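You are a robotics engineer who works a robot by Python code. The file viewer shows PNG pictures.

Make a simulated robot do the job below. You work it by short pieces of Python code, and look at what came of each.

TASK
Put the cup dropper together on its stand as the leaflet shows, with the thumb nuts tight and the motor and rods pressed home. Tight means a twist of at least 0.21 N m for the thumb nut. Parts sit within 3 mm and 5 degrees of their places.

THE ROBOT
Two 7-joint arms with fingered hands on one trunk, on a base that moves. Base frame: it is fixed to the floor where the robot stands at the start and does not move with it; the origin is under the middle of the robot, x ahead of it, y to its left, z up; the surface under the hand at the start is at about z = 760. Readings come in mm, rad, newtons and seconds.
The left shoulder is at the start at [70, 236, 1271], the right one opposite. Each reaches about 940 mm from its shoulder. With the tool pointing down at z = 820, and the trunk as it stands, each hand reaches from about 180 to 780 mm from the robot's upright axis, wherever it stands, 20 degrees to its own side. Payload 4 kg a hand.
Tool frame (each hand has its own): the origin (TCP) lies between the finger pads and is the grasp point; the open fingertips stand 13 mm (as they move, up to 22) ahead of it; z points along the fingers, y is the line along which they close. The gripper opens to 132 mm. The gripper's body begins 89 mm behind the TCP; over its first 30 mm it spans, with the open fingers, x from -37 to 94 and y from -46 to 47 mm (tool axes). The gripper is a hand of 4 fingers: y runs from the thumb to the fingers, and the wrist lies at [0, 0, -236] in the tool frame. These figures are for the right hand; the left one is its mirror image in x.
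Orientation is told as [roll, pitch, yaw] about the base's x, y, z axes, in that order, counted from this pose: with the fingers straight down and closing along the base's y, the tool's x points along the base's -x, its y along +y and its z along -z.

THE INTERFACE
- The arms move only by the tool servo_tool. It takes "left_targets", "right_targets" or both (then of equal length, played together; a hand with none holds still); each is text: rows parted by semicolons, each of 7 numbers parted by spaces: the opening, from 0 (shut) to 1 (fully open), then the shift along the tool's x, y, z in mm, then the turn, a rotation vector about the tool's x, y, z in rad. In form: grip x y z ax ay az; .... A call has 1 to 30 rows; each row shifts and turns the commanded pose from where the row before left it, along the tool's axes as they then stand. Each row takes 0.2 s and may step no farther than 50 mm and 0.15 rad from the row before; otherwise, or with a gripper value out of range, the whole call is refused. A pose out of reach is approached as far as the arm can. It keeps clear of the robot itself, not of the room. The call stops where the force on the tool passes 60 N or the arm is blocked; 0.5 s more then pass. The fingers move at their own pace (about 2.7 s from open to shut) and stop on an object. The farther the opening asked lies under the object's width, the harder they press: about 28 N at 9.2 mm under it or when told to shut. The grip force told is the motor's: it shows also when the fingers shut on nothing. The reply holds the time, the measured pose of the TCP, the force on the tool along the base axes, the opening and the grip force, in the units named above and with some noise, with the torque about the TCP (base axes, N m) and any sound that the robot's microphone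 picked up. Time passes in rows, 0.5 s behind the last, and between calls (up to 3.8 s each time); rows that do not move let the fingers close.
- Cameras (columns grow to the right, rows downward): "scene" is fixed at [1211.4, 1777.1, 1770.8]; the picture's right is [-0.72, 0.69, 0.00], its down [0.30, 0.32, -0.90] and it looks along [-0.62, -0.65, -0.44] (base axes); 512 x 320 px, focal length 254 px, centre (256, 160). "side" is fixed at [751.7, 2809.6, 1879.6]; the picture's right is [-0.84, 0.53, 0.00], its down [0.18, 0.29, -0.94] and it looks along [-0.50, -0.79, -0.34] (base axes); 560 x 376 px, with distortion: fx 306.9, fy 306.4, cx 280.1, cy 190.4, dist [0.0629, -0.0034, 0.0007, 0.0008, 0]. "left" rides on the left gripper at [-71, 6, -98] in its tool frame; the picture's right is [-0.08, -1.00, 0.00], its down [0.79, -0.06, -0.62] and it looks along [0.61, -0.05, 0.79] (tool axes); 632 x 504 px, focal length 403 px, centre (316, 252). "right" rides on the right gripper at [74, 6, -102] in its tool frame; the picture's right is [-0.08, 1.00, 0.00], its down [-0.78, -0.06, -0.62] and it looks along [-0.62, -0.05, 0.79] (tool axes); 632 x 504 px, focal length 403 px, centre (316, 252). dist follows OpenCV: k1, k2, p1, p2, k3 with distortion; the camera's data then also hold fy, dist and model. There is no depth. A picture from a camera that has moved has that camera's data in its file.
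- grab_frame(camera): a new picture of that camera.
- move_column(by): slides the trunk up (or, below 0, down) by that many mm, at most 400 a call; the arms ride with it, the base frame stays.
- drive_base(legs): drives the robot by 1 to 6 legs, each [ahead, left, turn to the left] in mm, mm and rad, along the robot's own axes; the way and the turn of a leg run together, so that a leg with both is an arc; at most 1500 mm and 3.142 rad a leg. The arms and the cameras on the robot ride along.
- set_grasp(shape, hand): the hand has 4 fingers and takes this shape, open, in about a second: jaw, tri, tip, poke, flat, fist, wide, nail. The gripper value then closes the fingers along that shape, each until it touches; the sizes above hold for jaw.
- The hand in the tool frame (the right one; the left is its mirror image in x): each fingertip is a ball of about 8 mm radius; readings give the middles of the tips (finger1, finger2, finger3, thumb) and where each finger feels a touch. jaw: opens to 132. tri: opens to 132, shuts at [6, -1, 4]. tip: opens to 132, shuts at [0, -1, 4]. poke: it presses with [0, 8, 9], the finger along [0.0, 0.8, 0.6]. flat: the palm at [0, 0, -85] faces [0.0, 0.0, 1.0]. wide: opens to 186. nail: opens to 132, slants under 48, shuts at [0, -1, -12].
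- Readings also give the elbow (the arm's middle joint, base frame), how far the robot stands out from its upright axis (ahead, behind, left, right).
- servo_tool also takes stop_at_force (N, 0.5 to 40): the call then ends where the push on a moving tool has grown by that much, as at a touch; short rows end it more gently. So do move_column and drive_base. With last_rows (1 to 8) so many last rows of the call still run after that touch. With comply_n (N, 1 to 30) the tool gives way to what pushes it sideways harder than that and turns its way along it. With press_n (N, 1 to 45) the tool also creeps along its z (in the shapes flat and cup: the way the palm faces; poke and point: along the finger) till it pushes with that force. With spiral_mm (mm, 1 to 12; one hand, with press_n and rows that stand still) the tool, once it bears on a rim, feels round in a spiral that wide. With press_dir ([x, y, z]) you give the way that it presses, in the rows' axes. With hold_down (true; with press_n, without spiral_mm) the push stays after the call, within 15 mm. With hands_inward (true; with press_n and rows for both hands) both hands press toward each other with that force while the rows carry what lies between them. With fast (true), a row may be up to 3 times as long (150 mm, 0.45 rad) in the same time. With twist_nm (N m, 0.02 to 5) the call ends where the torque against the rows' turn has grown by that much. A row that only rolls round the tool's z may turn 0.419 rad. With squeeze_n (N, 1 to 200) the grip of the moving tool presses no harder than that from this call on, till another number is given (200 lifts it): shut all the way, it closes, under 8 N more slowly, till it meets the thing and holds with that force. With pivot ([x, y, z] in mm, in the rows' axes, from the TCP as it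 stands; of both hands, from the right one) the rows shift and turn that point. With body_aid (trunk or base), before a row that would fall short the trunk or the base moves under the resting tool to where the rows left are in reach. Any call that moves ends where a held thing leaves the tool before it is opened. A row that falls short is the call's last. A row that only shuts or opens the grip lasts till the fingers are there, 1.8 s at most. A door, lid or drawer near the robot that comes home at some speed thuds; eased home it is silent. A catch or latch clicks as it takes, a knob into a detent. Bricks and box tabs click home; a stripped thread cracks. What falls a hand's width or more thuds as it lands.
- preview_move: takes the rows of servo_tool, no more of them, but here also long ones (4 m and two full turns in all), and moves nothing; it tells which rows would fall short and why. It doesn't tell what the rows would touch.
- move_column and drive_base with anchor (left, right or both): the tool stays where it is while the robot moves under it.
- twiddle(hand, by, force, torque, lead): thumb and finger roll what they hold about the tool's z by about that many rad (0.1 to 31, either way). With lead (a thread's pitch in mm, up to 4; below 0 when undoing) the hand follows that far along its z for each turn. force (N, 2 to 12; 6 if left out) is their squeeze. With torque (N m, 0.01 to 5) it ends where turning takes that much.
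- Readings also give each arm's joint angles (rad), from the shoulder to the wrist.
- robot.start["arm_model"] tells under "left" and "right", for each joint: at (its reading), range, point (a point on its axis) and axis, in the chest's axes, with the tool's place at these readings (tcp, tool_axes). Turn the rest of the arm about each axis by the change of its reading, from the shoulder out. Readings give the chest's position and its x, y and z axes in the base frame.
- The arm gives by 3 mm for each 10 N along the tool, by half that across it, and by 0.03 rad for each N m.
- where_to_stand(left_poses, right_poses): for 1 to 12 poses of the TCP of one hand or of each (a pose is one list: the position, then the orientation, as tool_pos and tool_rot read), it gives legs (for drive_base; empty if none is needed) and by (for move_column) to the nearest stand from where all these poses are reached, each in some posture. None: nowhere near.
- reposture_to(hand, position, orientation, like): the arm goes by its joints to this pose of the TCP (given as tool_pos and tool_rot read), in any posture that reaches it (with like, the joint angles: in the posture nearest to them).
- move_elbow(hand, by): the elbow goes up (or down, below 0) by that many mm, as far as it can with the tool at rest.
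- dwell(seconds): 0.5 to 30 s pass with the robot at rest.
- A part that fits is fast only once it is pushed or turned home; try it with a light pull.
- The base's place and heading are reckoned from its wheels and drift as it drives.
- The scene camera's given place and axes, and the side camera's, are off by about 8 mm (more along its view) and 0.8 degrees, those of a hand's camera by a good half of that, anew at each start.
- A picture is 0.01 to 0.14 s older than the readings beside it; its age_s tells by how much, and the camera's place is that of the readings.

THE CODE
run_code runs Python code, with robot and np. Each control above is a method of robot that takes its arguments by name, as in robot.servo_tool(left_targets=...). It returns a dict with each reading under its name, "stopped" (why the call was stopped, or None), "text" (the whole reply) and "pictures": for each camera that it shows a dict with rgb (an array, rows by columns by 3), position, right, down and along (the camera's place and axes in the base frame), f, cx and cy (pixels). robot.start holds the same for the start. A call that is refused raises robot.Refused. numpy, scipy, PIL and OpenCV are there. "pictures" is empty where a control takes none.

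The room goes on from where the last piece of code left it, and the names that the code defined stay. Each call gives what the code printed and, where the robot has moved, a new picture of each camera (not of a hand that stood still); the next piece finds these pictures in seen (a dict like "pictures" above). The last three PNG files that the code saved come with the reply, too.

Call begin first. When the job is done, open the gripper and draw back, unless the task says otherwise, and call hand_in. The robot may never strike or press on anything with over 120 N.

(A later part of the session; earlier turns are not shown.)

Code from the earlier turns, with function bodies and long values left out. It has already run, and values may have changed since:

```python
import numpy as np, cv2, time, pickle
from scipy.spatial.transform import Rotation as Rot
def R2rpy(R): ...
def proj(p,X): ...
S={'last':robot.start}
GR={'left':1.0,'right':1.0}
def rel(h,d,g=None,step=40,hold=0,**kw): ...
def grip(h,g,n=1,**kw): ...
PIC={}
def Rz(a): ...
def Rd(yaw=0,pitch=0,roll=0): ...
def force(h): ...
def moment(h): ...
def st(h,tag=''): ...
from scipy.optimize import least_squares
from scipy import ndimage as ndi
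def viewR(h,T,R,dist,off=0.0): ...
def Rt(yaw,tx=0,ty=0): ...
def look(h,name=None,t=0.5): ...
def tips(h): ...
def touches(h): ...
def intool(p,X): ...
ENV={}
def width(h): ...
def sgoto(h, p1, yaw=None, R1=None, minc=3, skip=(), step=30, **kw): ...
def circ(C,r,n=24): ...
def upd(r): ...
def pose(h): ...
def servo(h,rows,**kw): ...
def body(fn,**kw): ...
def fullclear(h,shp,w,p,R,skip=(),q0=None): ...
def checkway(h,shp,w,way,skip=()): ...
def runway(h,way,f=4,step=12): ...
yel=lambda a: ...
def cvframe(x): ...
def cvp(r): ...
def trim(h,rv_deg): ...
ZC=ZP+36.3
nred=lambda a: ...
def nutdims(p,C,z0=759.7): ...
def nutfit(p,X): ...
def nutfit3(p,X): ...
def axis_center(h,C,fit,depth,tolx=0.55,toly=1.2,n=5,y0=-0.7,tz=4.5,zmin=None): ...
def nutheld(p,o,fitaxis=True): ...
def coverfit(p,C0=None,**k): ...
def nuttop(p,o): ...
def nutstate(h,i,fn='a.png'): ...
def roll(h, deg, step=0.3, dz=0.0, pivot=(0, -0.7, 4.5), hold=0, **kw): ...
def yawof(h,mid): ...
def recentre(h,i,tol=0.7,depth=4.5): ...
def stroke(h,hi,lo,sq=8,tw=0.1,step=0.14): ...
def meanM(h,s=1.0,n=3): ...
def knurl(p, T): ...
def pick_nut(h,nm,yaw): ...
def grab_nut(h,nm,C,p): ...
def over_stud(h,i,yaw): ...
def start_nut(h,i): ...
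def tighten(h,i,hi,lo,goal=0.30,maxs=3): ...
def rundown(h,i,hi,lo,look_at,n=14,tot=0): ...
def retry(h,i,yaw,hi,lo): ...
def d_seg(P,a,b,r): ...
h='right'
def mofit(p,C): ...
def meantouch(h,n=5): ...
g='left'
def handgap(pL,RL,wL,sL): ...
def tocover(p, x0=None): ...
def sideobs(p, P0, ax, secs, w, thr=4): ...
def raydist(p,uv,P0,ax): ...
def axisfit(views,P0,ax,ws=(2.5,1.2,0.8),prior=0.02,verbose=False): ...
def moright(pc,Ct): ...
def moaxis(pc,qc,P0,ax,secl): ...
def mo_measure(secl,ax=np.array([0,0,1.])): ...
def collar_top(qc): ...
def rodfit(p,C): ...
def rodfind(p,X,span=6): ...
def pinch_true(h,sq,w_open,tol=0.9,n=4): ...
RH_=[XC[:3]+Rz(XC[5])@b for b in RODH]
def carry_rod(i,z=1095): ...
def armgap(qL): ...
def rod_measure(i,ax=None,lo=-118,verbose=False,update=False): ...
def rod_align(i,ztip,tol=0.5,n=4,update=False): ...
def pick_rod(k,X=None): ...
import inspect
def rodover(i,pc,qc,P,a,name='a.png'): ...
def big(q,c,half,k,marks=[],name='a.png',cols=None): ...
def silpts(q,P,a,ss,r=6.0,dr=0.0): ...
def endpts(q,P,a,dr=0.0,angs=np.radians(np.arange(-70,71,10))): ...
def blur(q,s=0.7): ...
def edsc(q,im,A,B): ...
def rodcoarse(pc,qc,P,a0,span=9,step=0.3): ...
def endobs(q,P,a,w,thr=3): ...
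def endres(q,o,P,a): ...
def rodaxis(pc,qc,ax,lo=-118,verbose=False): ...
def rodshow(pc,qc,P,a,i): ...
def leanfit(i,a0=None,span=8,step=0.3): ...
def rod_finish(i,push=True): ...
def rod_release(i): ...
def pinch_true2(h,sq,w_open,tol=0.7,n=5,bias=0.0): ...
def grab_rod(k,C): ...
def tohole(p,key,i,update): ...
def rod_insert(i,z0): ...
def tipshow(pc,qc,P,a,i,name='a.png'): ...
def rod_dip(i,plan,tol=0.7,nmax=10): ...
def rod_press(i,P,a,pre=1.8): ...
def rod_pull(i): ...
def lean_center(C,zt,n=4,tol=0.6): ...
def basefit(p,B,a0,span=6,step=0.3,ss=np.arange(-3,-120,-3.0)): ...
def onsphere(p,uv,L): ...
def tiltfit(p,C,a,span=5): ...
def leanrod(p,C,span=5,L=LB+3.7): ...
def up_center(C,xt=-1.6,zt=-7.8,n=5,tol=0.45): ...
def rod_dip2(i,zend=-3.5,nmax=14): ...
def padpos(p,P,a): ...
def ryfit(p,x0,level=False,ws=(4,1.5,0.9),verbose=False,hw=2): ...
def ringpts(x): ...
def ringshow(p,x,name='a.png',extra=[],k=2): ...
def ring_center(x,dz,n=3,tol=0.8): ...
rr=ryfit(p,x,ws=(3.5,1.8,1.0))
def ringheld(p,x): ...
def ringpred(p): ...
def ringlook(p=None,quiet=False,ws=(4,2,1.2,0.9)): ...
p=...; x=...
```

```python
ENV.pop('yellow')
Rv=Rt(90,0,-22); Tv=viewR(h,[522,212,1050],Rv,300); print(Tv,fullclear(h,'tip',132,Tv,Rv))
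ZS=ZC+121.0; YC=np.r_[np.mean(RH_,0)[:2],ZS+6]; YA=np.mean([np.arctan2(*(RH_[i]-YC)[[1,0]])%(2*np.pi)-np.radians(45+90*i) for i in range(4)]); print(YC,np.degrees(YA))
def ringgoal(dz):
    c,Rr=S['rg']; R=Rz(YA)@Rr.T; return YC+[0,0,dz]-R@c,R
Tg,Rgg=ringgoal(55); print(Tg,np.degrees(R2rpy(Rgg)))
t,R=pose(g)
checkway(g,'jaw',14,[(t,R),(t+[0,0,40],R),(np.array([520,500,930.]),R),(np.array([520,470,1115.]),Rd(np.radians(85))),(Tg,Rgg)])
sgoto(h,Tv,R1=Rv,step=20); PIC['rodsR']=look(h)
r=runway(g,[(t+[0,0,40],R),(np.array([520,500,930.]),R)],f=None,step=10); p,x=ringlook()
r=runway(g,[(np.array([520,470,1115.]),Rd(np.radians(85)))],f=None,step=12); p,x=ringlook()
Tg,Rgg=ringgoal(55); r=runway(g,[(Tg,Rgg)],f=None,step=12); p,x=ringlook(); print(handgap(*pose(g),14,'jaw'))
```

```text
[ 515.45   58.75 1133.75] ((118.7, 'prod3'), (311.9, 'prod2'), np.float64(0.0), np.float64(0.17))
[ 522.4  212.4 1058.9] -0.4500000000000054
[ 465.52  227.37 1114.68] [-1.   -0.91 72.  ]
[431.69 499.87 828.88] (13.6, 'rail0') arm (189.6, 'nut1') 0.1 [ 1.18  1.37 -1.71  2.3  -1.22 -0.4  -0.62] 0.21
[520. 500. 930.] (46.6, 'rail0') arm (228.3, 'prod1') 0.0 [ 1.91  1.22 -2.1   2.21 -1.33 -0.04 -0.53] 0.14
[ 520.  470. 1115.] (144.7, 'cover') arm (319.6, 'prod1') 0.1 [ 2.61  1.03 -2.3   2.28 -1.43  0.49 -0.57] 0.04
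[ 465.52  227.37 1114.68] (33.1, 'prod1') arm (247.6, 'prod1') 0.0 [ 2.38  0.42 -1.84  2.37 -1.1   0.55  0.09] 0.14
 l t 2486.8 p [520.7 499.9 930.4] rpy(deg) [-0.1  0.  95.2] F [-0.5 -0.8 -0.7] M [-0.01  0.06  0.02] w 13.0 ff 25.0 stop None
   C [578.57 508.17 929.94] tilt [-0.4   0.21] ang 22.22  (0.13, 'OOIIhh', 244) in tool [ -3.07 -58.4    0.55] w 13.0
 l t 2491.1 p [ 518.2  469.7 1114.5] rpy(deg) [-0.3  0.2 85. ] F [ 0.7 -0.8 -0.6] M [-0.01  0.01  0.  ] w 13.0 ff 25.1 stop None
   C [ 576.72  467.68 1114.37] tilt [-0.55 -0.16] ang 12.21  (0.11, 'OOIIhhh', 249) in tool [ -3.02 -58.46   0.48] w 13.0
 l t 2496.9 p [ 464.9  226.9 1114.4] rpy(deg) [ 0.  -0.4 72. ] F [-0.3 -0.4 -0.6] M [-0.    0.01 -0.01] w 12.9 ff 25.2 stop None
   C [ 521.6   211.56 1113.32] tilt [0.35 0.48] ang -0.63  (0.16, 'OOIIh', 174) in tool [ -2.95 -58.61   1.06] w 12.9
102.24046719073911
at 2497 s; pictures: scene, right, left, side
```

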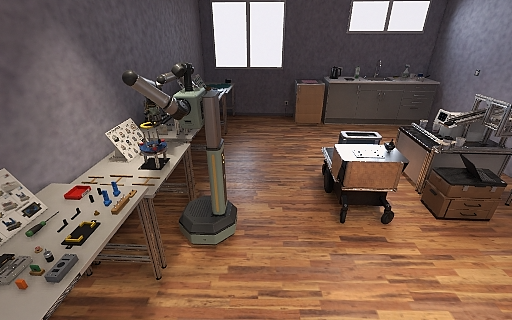

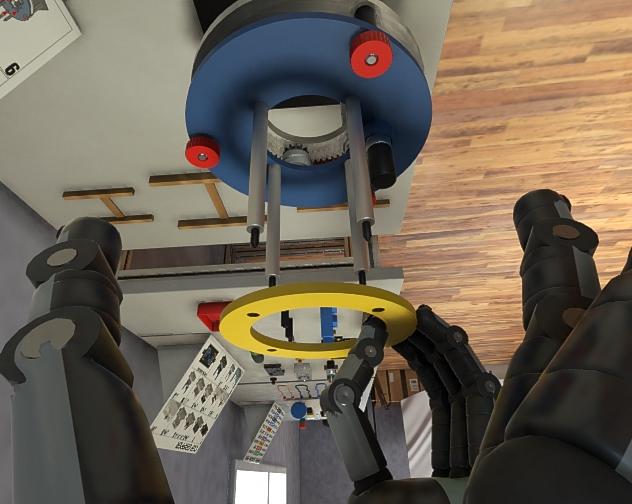

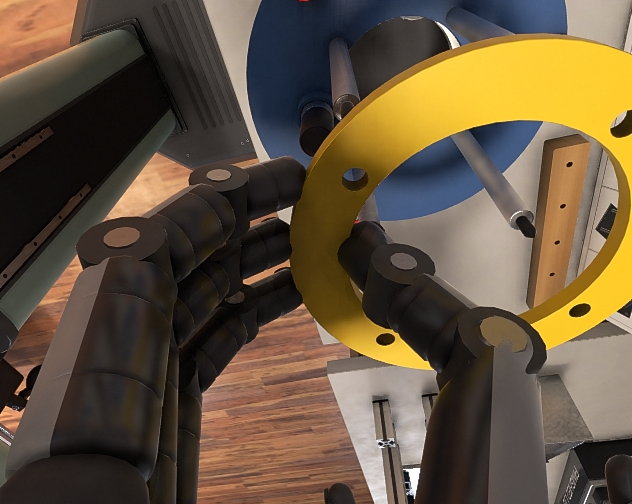

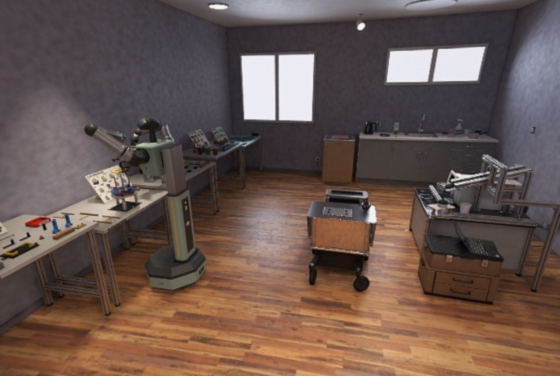

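```python
UP=np.array([0,0,1.]); RT=[np.r_[RH_[i][:2],ZS] for i in range(4)]
def shifted(p,d):
    q=dict(p); q['position']=p['position']+d; q['tool']=(p['tool'][0]+d,p['tool'][1]); return q
def torods(p,verbose=False):
    q=tocover(p); im=q['rgb'].astype(float); bad=ndi.binary_dilation((yel(im)>70)&(im[...,1]>0.68*im[...,0]),iterations=3); d=np.zeros(3)
    for w in (1.6,0.9):
        q2=shifted(q,d); O=[]
        for i in range(4):
            o=np.vstack([sideobs(q2,RT[i],UP,[(-2,-60,6.0)],w,thr=6),sideobs(q2,RT[i],UP,[(2,10,3.0)],w,thr=6)])
            if len(o): o=o[~bad[o[:,1].astype(int).clip(0,503),o[:,0].astype(int).clip(0,631)]]
            O.append(o)
        def f(dd):
            q3=shifted(q,np.r_[dd,0]); return np.concatenate([raydist(q3,o,RT[i],UP)-o[:,3]*o[:,2] for i,o in enumerate(O) if len(o)]+[dd*1.0])
        s=least_squares(lambda dd:0.2*np.arcsinh(f(dd)/0.2),d[:2]); d=np.r_[s.x,0]
    q2=shifted(q,d); q2['shift']=q['shift']+d
    if verbose: print('    cover shift',q['shift'],q['cv'][1:],'rods',d,[(len(o),round(float(np.median(raydist(q2,o,RT[i],UP)-o[:,3]*o[:,2])),2)) for i,o in enumerate(O) if len(o)])
    return q2
def rodmarks(): return np.vstack([np.vstack([circ(c,6,10),c+[0,0,15]]) for c in RT])
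def ringrel(verbose=True):
    p,x=ringlook(quiet=True); pl=torods(p,verbose); xl=x.copy(); xl[:3]+=pl['shift']
    pr=torods(look(h),verbose); rr=ryfit(pr,xl,ws=(3.5,2,1.2,0.9),hw=2); xr=rr[0]
    for nm,xx in (('L',xl),('R',xr)): print('  ',nm,'off',(xx[:3]-YC).round(2),'tilt',np.degrees(xx[3:5]).round(2),'ang %.2f'%np.degrees(xx[5]-YA),rr[1:] if nm=='R' else width(g))
    return pl,xl,pr,xr
def relshow(pl,xl,pr,xr):
    ringshow(pl,xl,'a.png',[rodmarks()]); A,B=ringpts(xr); big(pr,proj(pr,(YC+xr[:3])/2),(125,95),5,[proj(pr,A),proj(pr,B),proj(pr,rodmarks())],'b.png')
pl,xl,pr,xr=ringrel(); relshow(pl,xl,pr,xr)
```

```text
cover shift [-0.92 -0.5   0.87] (0.11, 'OII', 119) rods [0.35 0.31 0.  ] [(21, -0.08), (77, -0.0), (44, 0.0), (86, 0.01)]
    cover shift [-0.01 -2.38 -1.05] (0.22, 'OOII', 171) rods [0.18 0.28 0.  ] [(77, 0.01), (51, 0.01), (73, 0.01), (86, 0.01)]
   L off [-1.47 -0.95 55.37] tilt [0.37 0.42] ang -0.13 12.9
   R off [-1.46 -0.91 54.97] tilt [0.5  0.87] ang -0.03 (0.19, 'OOIIhhh', 266)
at 2498 s; pictures: scene, side, a.png, b.png
```

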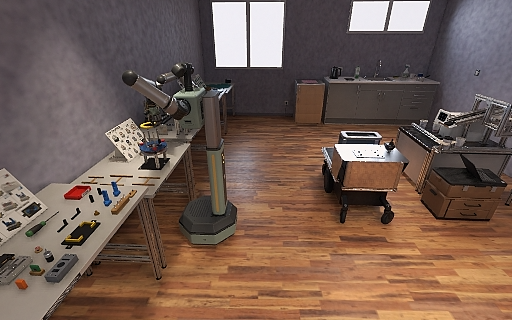

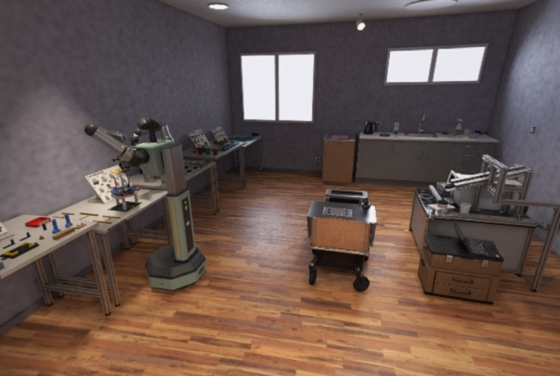

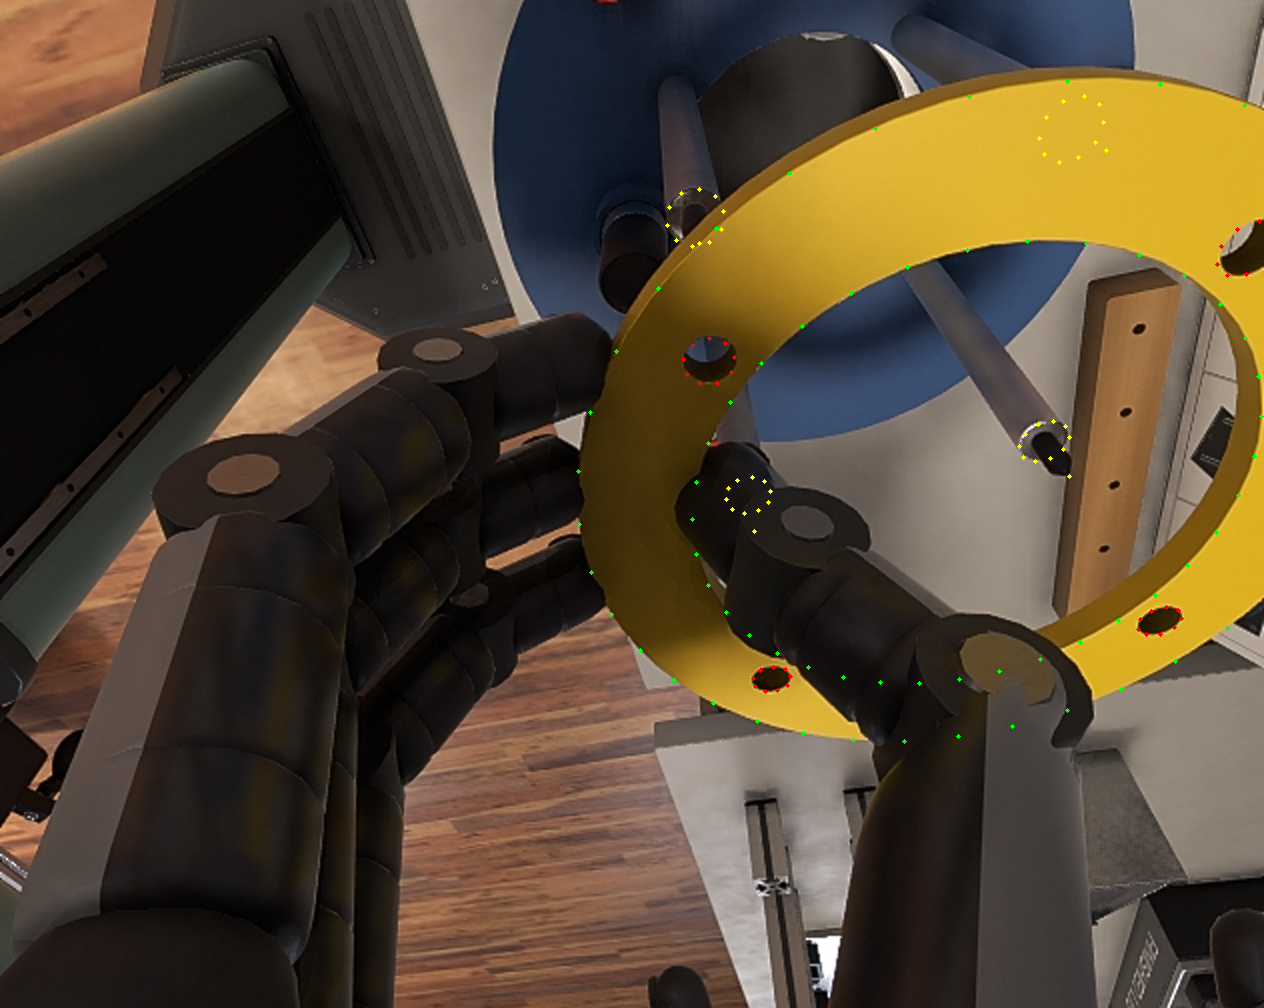

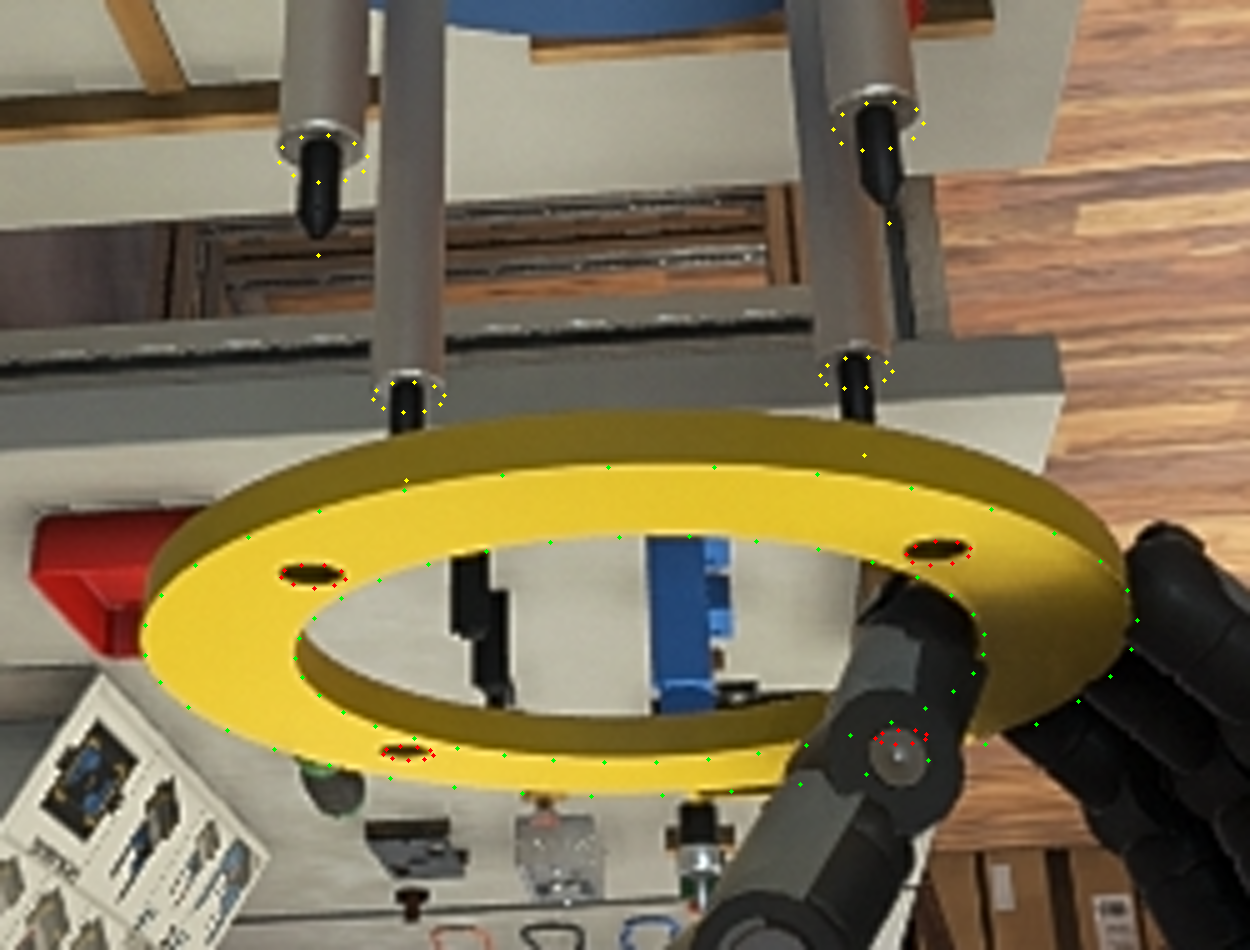

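```python
def ring_step(xl,xr,dz_to,rot=True):
    x=(xl+xr)/2; t,R=pose(g)
    rv=-np.array([x[3],x[4],x[5]-YA]); rv[np.abs(rv)<np.radians(0.45)]=0
    if rot and np.abs(rv).max()>0:
        servo(g,[[GR[g],0,0,0,*(R.T@rv/2)]]*2,pivot=list(map(float,S['rg'][0])))
    d=np.r_[(YC-x[:3])[:2]*0.9,dz_to-(x[2]-YC[2])]
    return rel(g,d,step=3,hold=1,stop_at_force=3)
r=ring_step(xl,xr,30); pl,xl,pr,xr=ringrel(False)
r=ring_step(xl,xr,18); pl,xl,pr,xr=ringrel(False)
for k in range(3):
    x=(xl+xr)/2
    if np.hypot(*(x[:3]-YC)[:2])<0.55 and abs(x[5]-YA)<np.radians(0.6): break
    r=ring_step(xl,xr,18); pl,xl,pr,xr=ringrel(False)
relshow(pl,xl,pr,xr); st(g)
```

```text
L off [ 0.08 -0.74 28.81] tilt [ 0.3  -0.12] ang -0.02 12.9
   R off [ 0.15  0.   28.98] tilt [ 0.38 -0.01] ang -0.31 (0.17, 'OOIIhhh', 258)
   L off [ 0.01 -0.27 18.39] tilt [ 0.27 -0.14] ang 0.00 12.9
   R off [ 0.08  0.74 18.01] tilt [0.56 0.04] ang -0.23 (0.17, 'OOIIhhh', 242)
 l t 2504.8 p [ 465.6  228.  1077.3] rpy(deg) [-0.5 -0.6 72.1] F [ 0.3  0.1 -0.2] M [ 0.01  0.01 -0.01] w 12.9 ff 25.3 stop None
at 2505 s; pictures: scene, left, side, a.png, b.png
```

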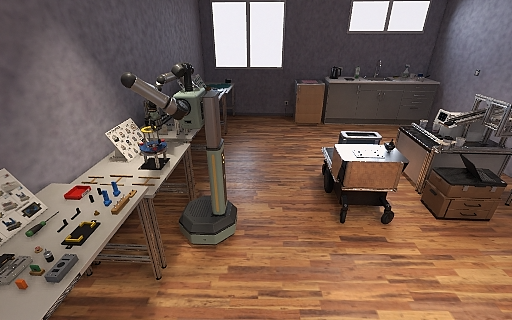

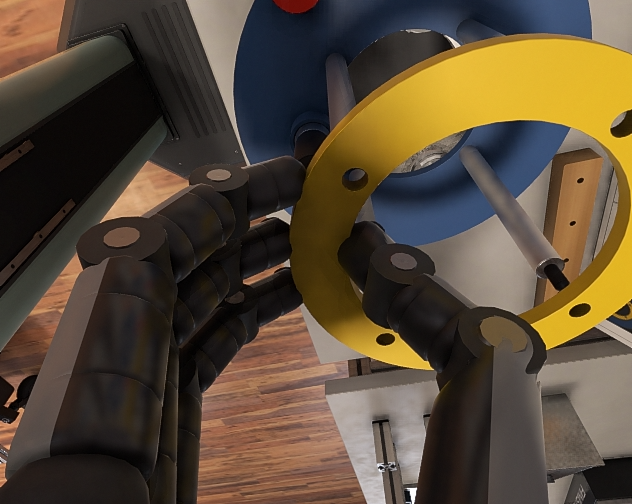

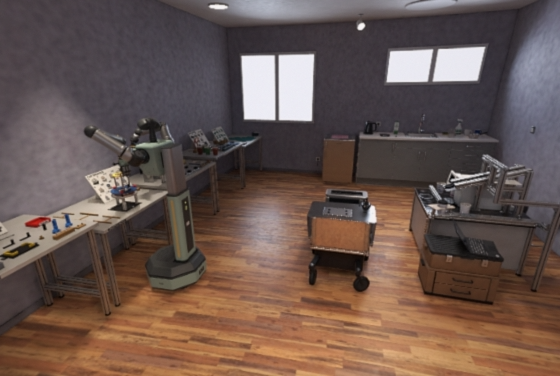

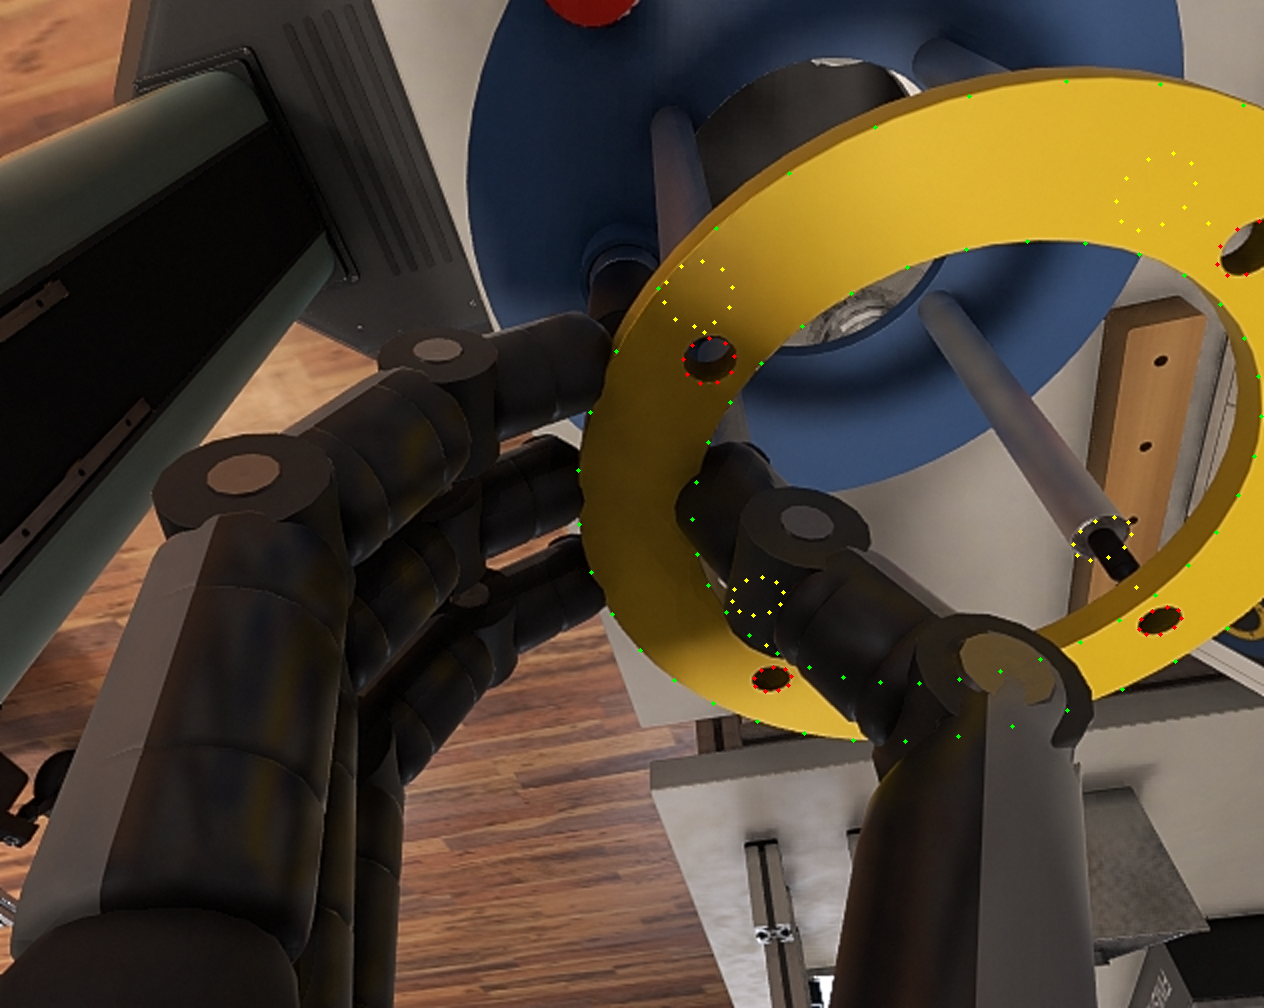

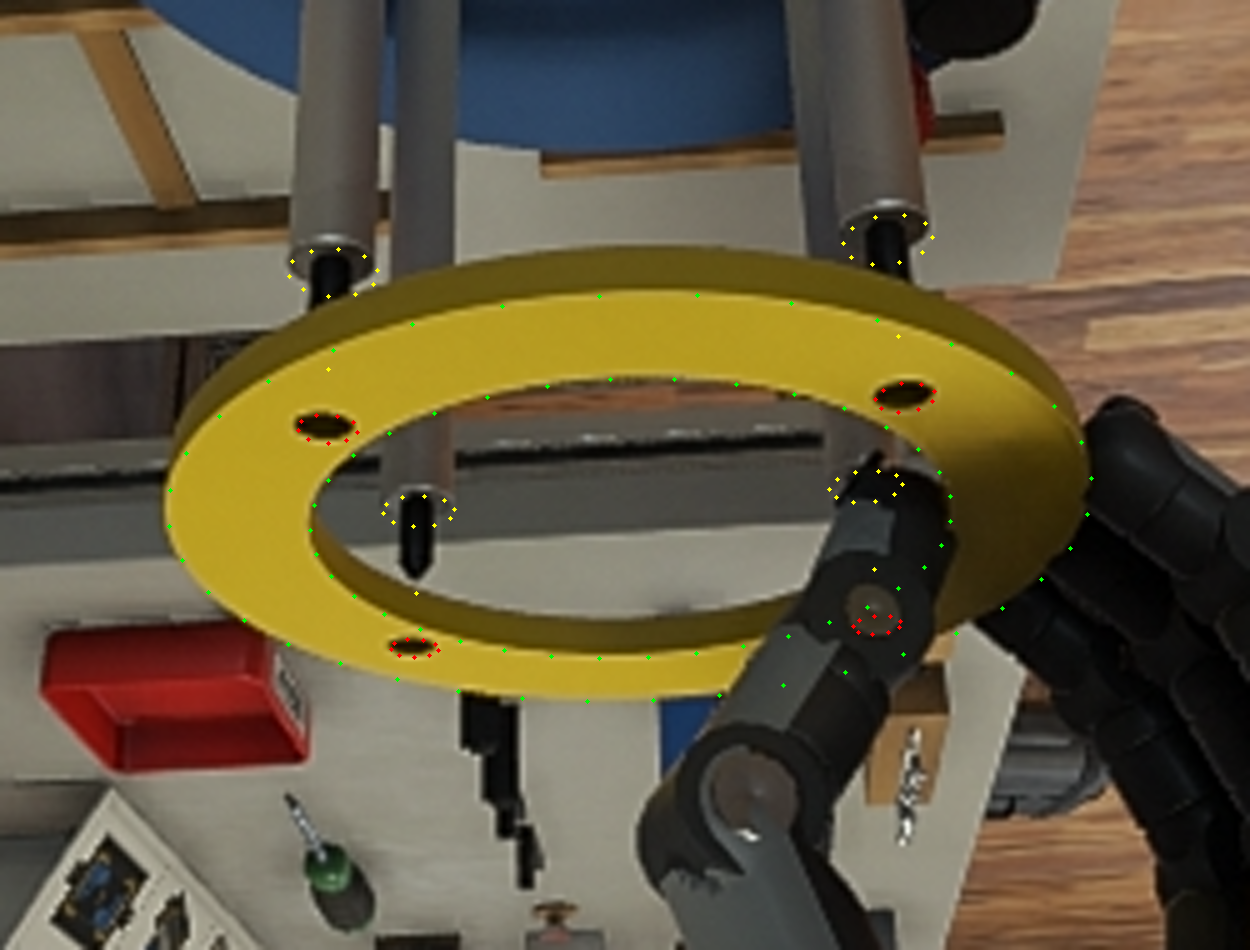

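```python
for k in range(12):
    x=(xl+xr)/2; z=x[2]-YC[2]
    d=np.r_[(YC-x[:3])[:2]*(0.6 if z>11 else 0.0),-2.2 if z>2 else -1.2]
    r=rel(g,d,step=0.75,hold=3); F=force(g); print(k,F,moment(g),r['stopped'])
    pl,xl,pr,xr=ringrel(False)
    if r['stopped'] or F[2]>2.0 or np.hypot(*F[:2])>3 or np.abs(xl[3:5]).max()>np.radians(2.5) or xl[2]-YC[2]<-3.5: break
relshow(pl,xl,pr,xr); st(g)
```

```text
0 [ 0.64 -0.34 -1.3 ] [ 0.01  0.04 -0.01] None
   L off [ 0.5  -0.5  16.05] tilt [ 0.26 -0.16] ang 0.01 12.9
   R off [ 0.59  0.24 16.44] tilt [0.5 0.1] ang -0.22 (0.2, 'OOIIhhh', 308)
1 [-0.72  0.55 -0.2 ] [-0.02  0.06  0.02] None
   L off [ 0.23  0.54 14.08] tilt [ 0.27 -0.17] ang 0.02 12.9
   R off [ 0.19  0.96 13.74] tilt [0.5  0.21] ang -0.01 (0.19, 'OOIIhhh', 285)
2 [0.4 1.  0. ] [-0.01  0.05 -0.01] None
   L off [-1.28  0.16 12.46] tilt [ 0.27 -0.18] ang 0.03 12.9
   R off [-1.14  0.74 12.11] tilt [0.14 0.52] ang 0.26 (0.19, 'OOIIhhh', 261)
3 [ 0.5  -0.06  0.3 ] [0.01 0.03 0.01] None
   L off [-0.5   0.34  9.29] tilt [-0.13  0.26] ang 0.35 12.9
   R off [-0.48  0.77  9.06] tilt [0.11 0.61] ang 0.27 (0.18, 'OOIIhhh', 290)
4 [-0.    0.14 -0.7 ] [ 0.03  0.04 -0.03] None
   L off [-0.33 -0.57  6.83] tilt [ 0.46 -0.4 ] ang 0.03 12.8
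   R off [-0.13  0.29  6.83] tilt [ 0.61 -0.24] ang -0.33 (0.19, 'OOIIhhh', 291)
  [msg] heard: pop, pop
5 [ 0.42  0.01 -0.5 ] [-0.01  0.04 -0.01] None
   L off [ 0.67 -0.29  5.08] tilt [ 0.47 -0.45] ang 0.01 12.8
   R off [0.82 0.3  5.77] tilt [ 0.71 -0.16] ang -0.23 (0.19, 'OOIIhhh', 290)
  [msg] heard: pop, pop
6 [ 0.8 -0.9  0. ] [0.01 0.04 0.03] None
   L off [ 0.9  -1.21  4.07] tilt [ 0.04 -0.09] ang 0.32 12.7
   R off [ 0.85 -0.41  5.45] tilt [0.22 0.17] ang 0.25 (0.18, 'OOIIhhh', 284)
7 [-0.22  0.21 -1.3 ] [-0.01  0.02  0.02] None
   L off [ 0.2  -1.09  0.98] tilt [ 0.02 -0.04] ang 0.35 12.7
   R off [ 0.25 -0.63  2.19] tilt [0.32 0.24] ang 0.35 (0.21, 'OOIIhh', 241)
8 [-0.42 -0.01 -0.2 ] [ 0.02  0.01 -0.01] None
   L off [ 0.32 -0.55  0.41] tilt [0.54 0.36] ang 0.35 13.0
   R off [ 0.41 -0.52  0.96] tilt [0.34 0.42] ang 0.27 (0.21, 'OOIIhhh', 268)
  [msg] heard: snap
9 [0.77 0.23 4.1 ] [ 0.02 -0.02  0.  ] None
   L off [ 0.35 -0.74  0.29] tilt [-0.21 -1.41] ang 0.39 13.0
   R off [ 0.58 -0.11  0.64] tilt [ 0.09 -1.13] ang 0.40 (0.21, 'OOIIhh', 240)
 l t 2527.5 p [ 465.9  227.2 1058. ] rpy(deg) [-0.7 -0.6 72.1] F [0.1 0.5 4.9] M [-0.01 -0.04  0.03] w 13.0 ff 25.6 stop None
at 2528 s; pictures: scene, left, side, a.png, b.png
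```

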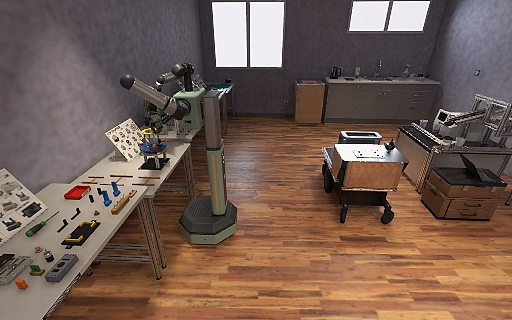

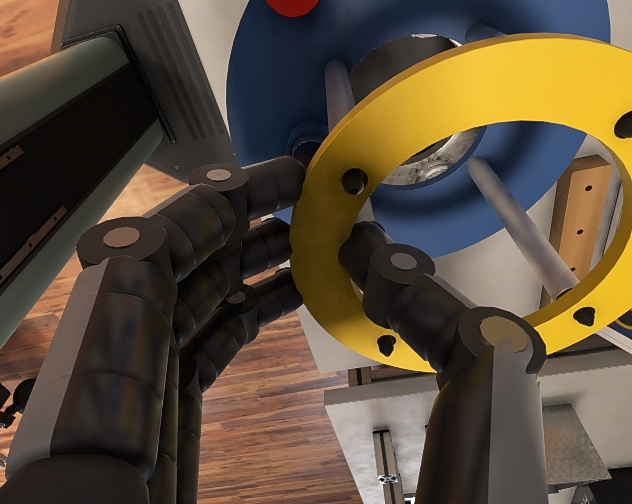

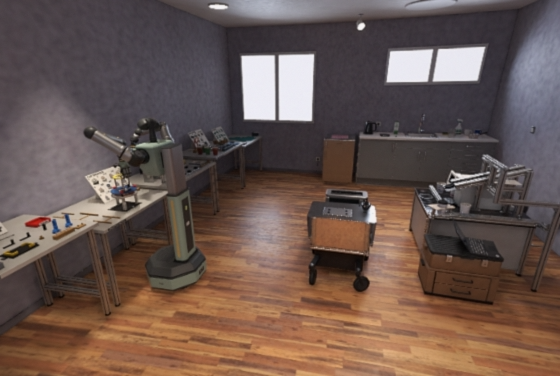

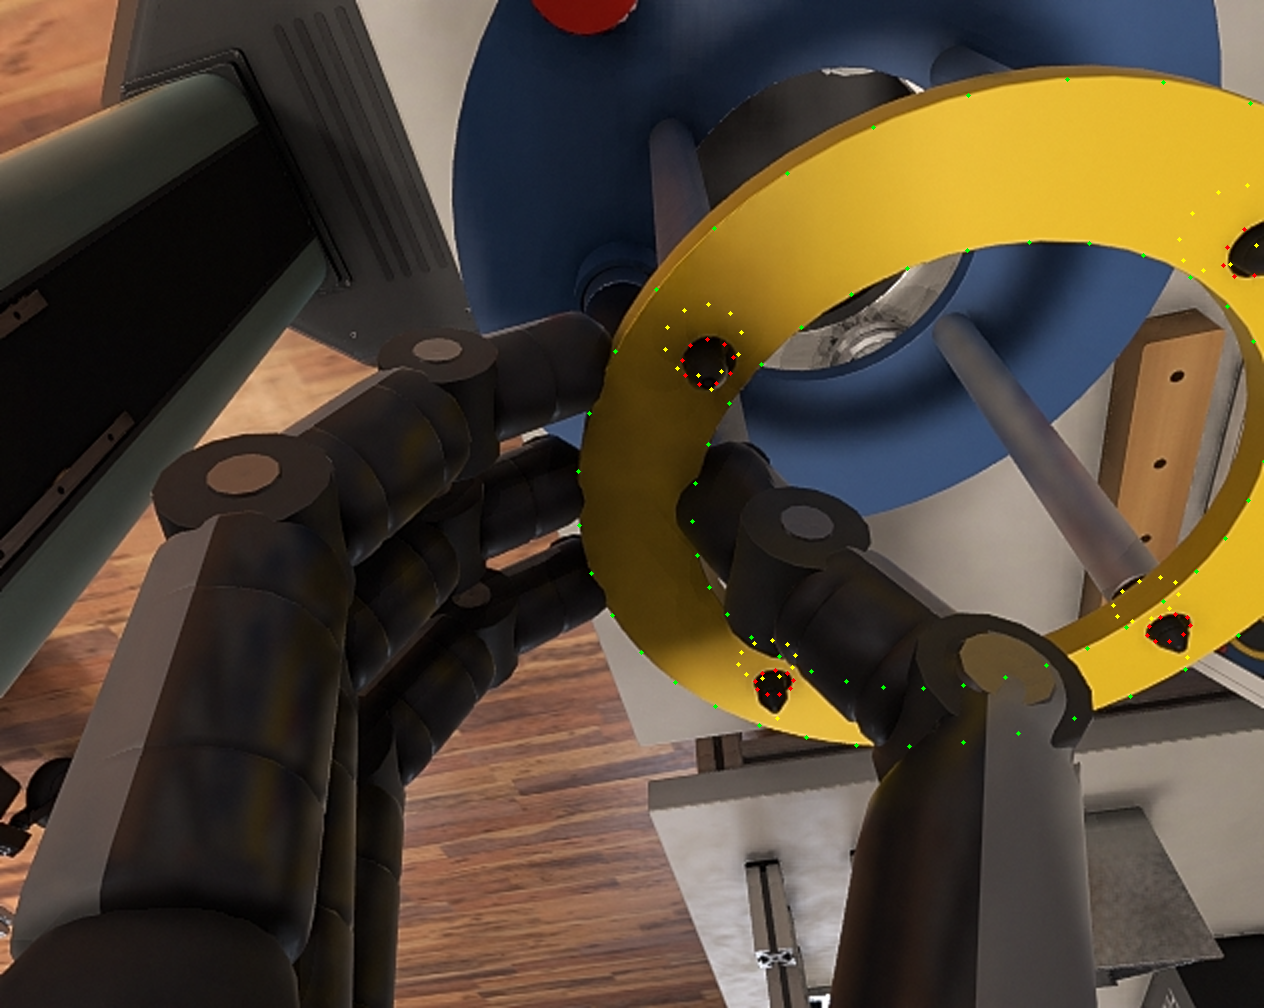

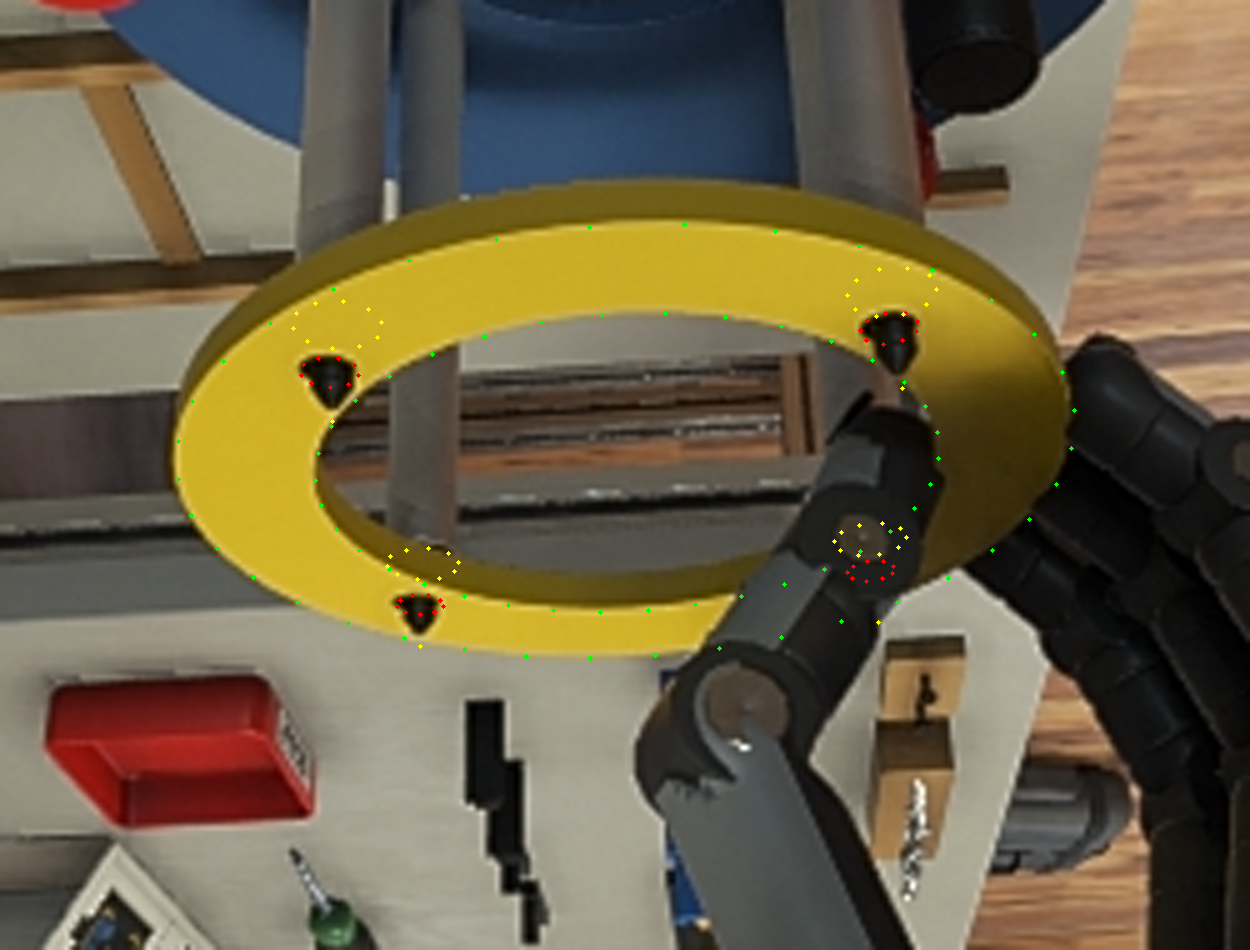

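```python
print(r['text'].split('\n')[-3:])
def feet(pr,name='a.png'):
    return big(pr,proj(pr,np.r_[YC[:2],ZC+10]),(80,55),8,[proj(pr,np.vstack([circ(RH_[i],6,12) for i in range(4)]))],name)
feet(pr,'a.png')
for k in range(7):
    r=rel(g,[0,0,0.7],step=0.7,hold=3); F=force(g); print(k,pose(g)[0],F,moment(g),r['stopped'])
    pl,xl,pr,xr=ringrel(False)
    if F[2]<-2.8 or r['stopped'] or 'pop' in r['text']: break
feet(pr,'b.png')
```

```text
['chest position: [201.5, 3.1, 1282.3]', 'chest axes: [[0.6963, -0.7177, -0.0026], [0.7177, 0.6963, 0.0005], [0.0014, -0.0022, 1.0]]', 'heard: snap']
  [msg] heard: pop
0 [ 465.95  227.24 1058.72] [-0.57 -0.01  2.2 ] [ 0.01  0.01 -0.01] None
   L off [ 0.42 -0.57 -0.08] tilt [-0.26 -0.91] ang 0.36 13.0
   R off [ 0.56 -0.33  0.56] tilt [ 0.07 -0.5 ] ang 0.32 (0.21, 'OOIIhh', 242)
at 2529 s; pictures: scene, side, a.png, b.png
```

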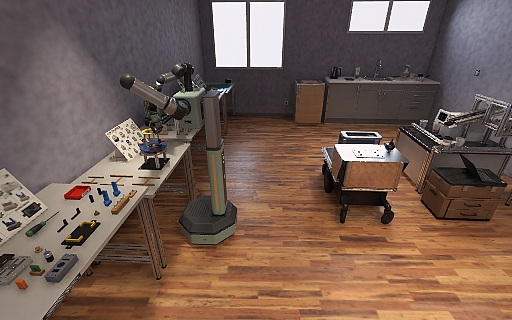

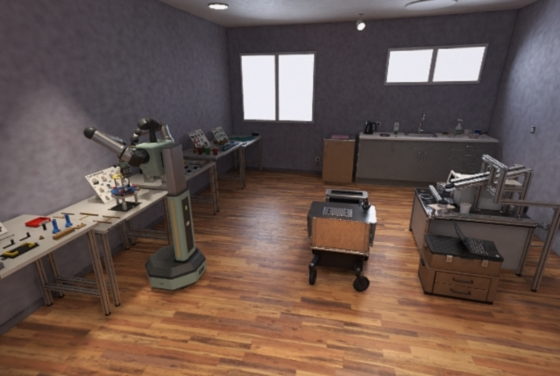

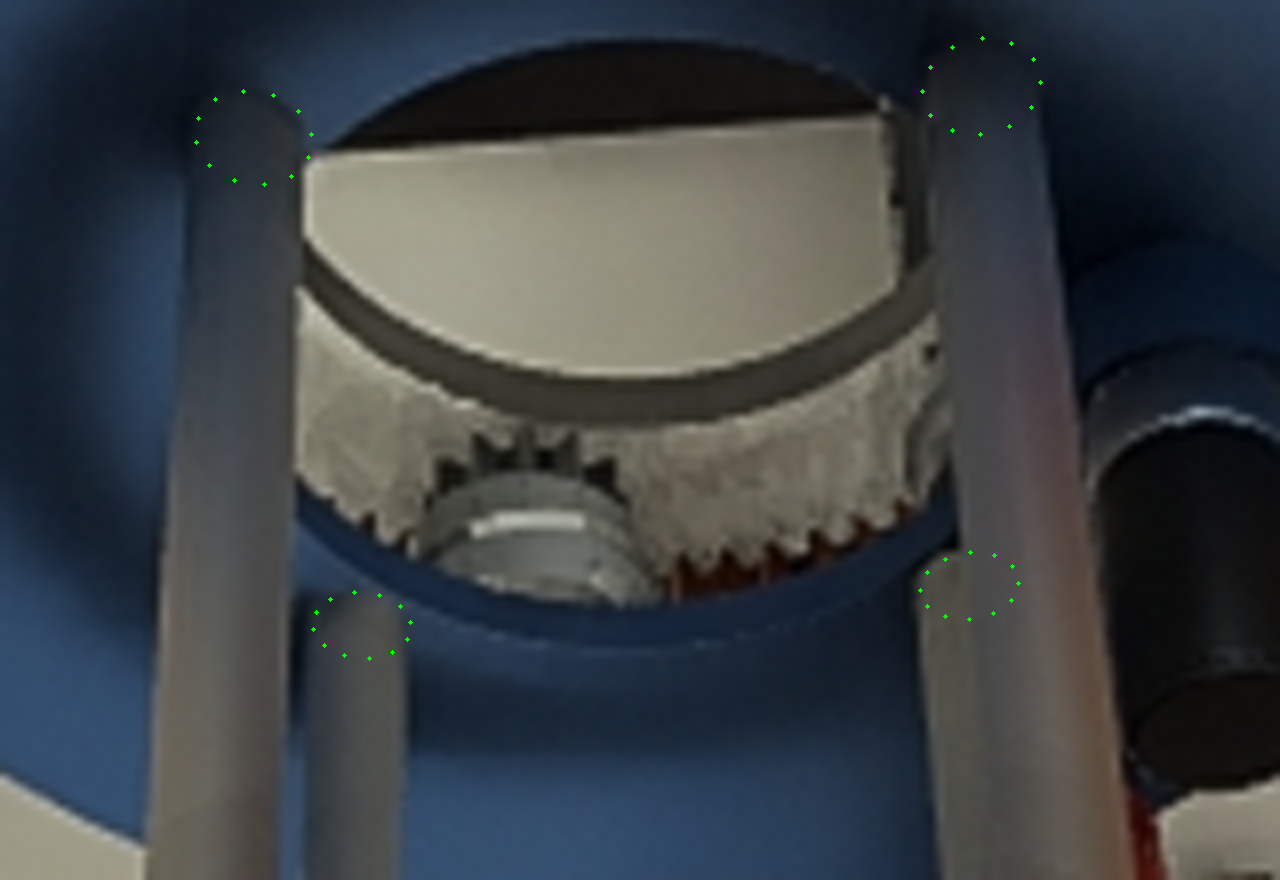

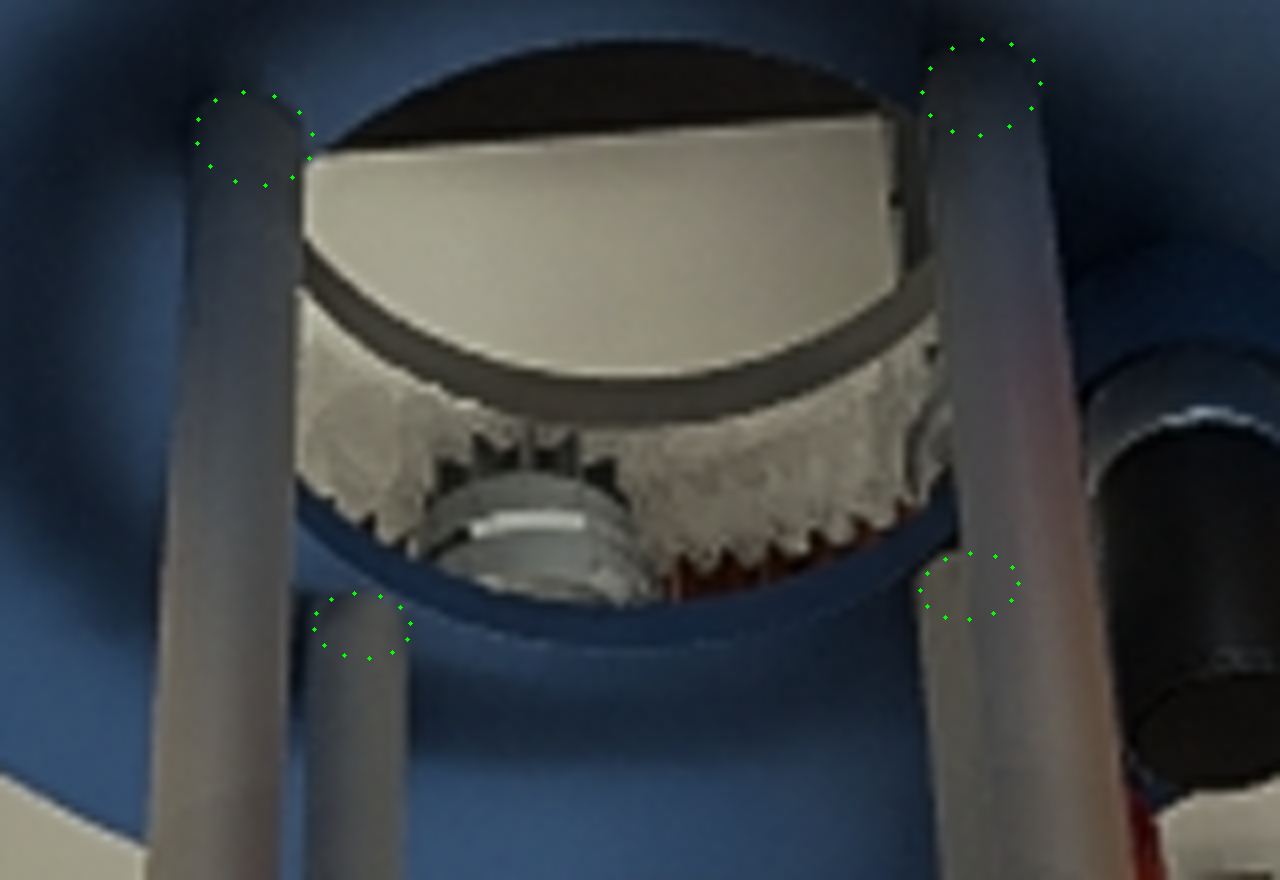

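```python
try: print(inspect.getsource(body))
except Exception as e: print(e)
r=body(robot.move_column,by=3.0,stop_at_force=4); st(g); pl,xl,pr,xr=ringrel(False)
r=body(robot.move_column,by=6.0,stop_at_force=3); st(g); pl,xl,pr,xr=ringrel(False)
relshow(pl,xl,pr,xr)
```

```text
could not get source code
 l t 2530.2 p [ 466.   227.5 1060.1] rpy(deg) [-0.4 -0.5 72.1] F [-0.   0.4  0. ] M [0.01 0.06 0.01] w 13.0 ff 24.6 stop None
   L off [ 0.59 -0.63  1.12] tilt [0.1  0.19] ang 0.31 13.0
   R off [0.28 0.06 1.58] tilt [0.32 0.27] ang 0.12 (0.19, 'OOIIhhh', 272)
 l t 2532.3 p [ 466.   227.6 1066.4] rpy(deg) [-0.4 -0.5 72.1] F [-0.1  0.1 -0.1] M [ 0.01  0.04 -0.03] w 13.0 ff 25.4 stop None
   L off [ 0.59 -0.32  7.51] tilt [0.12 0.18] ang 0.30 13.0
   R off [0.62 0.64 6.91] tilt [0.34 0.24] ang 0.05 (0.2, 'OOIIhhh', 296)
at 2533 s; pictures: scene, right, left, side, a.png, b.png
```

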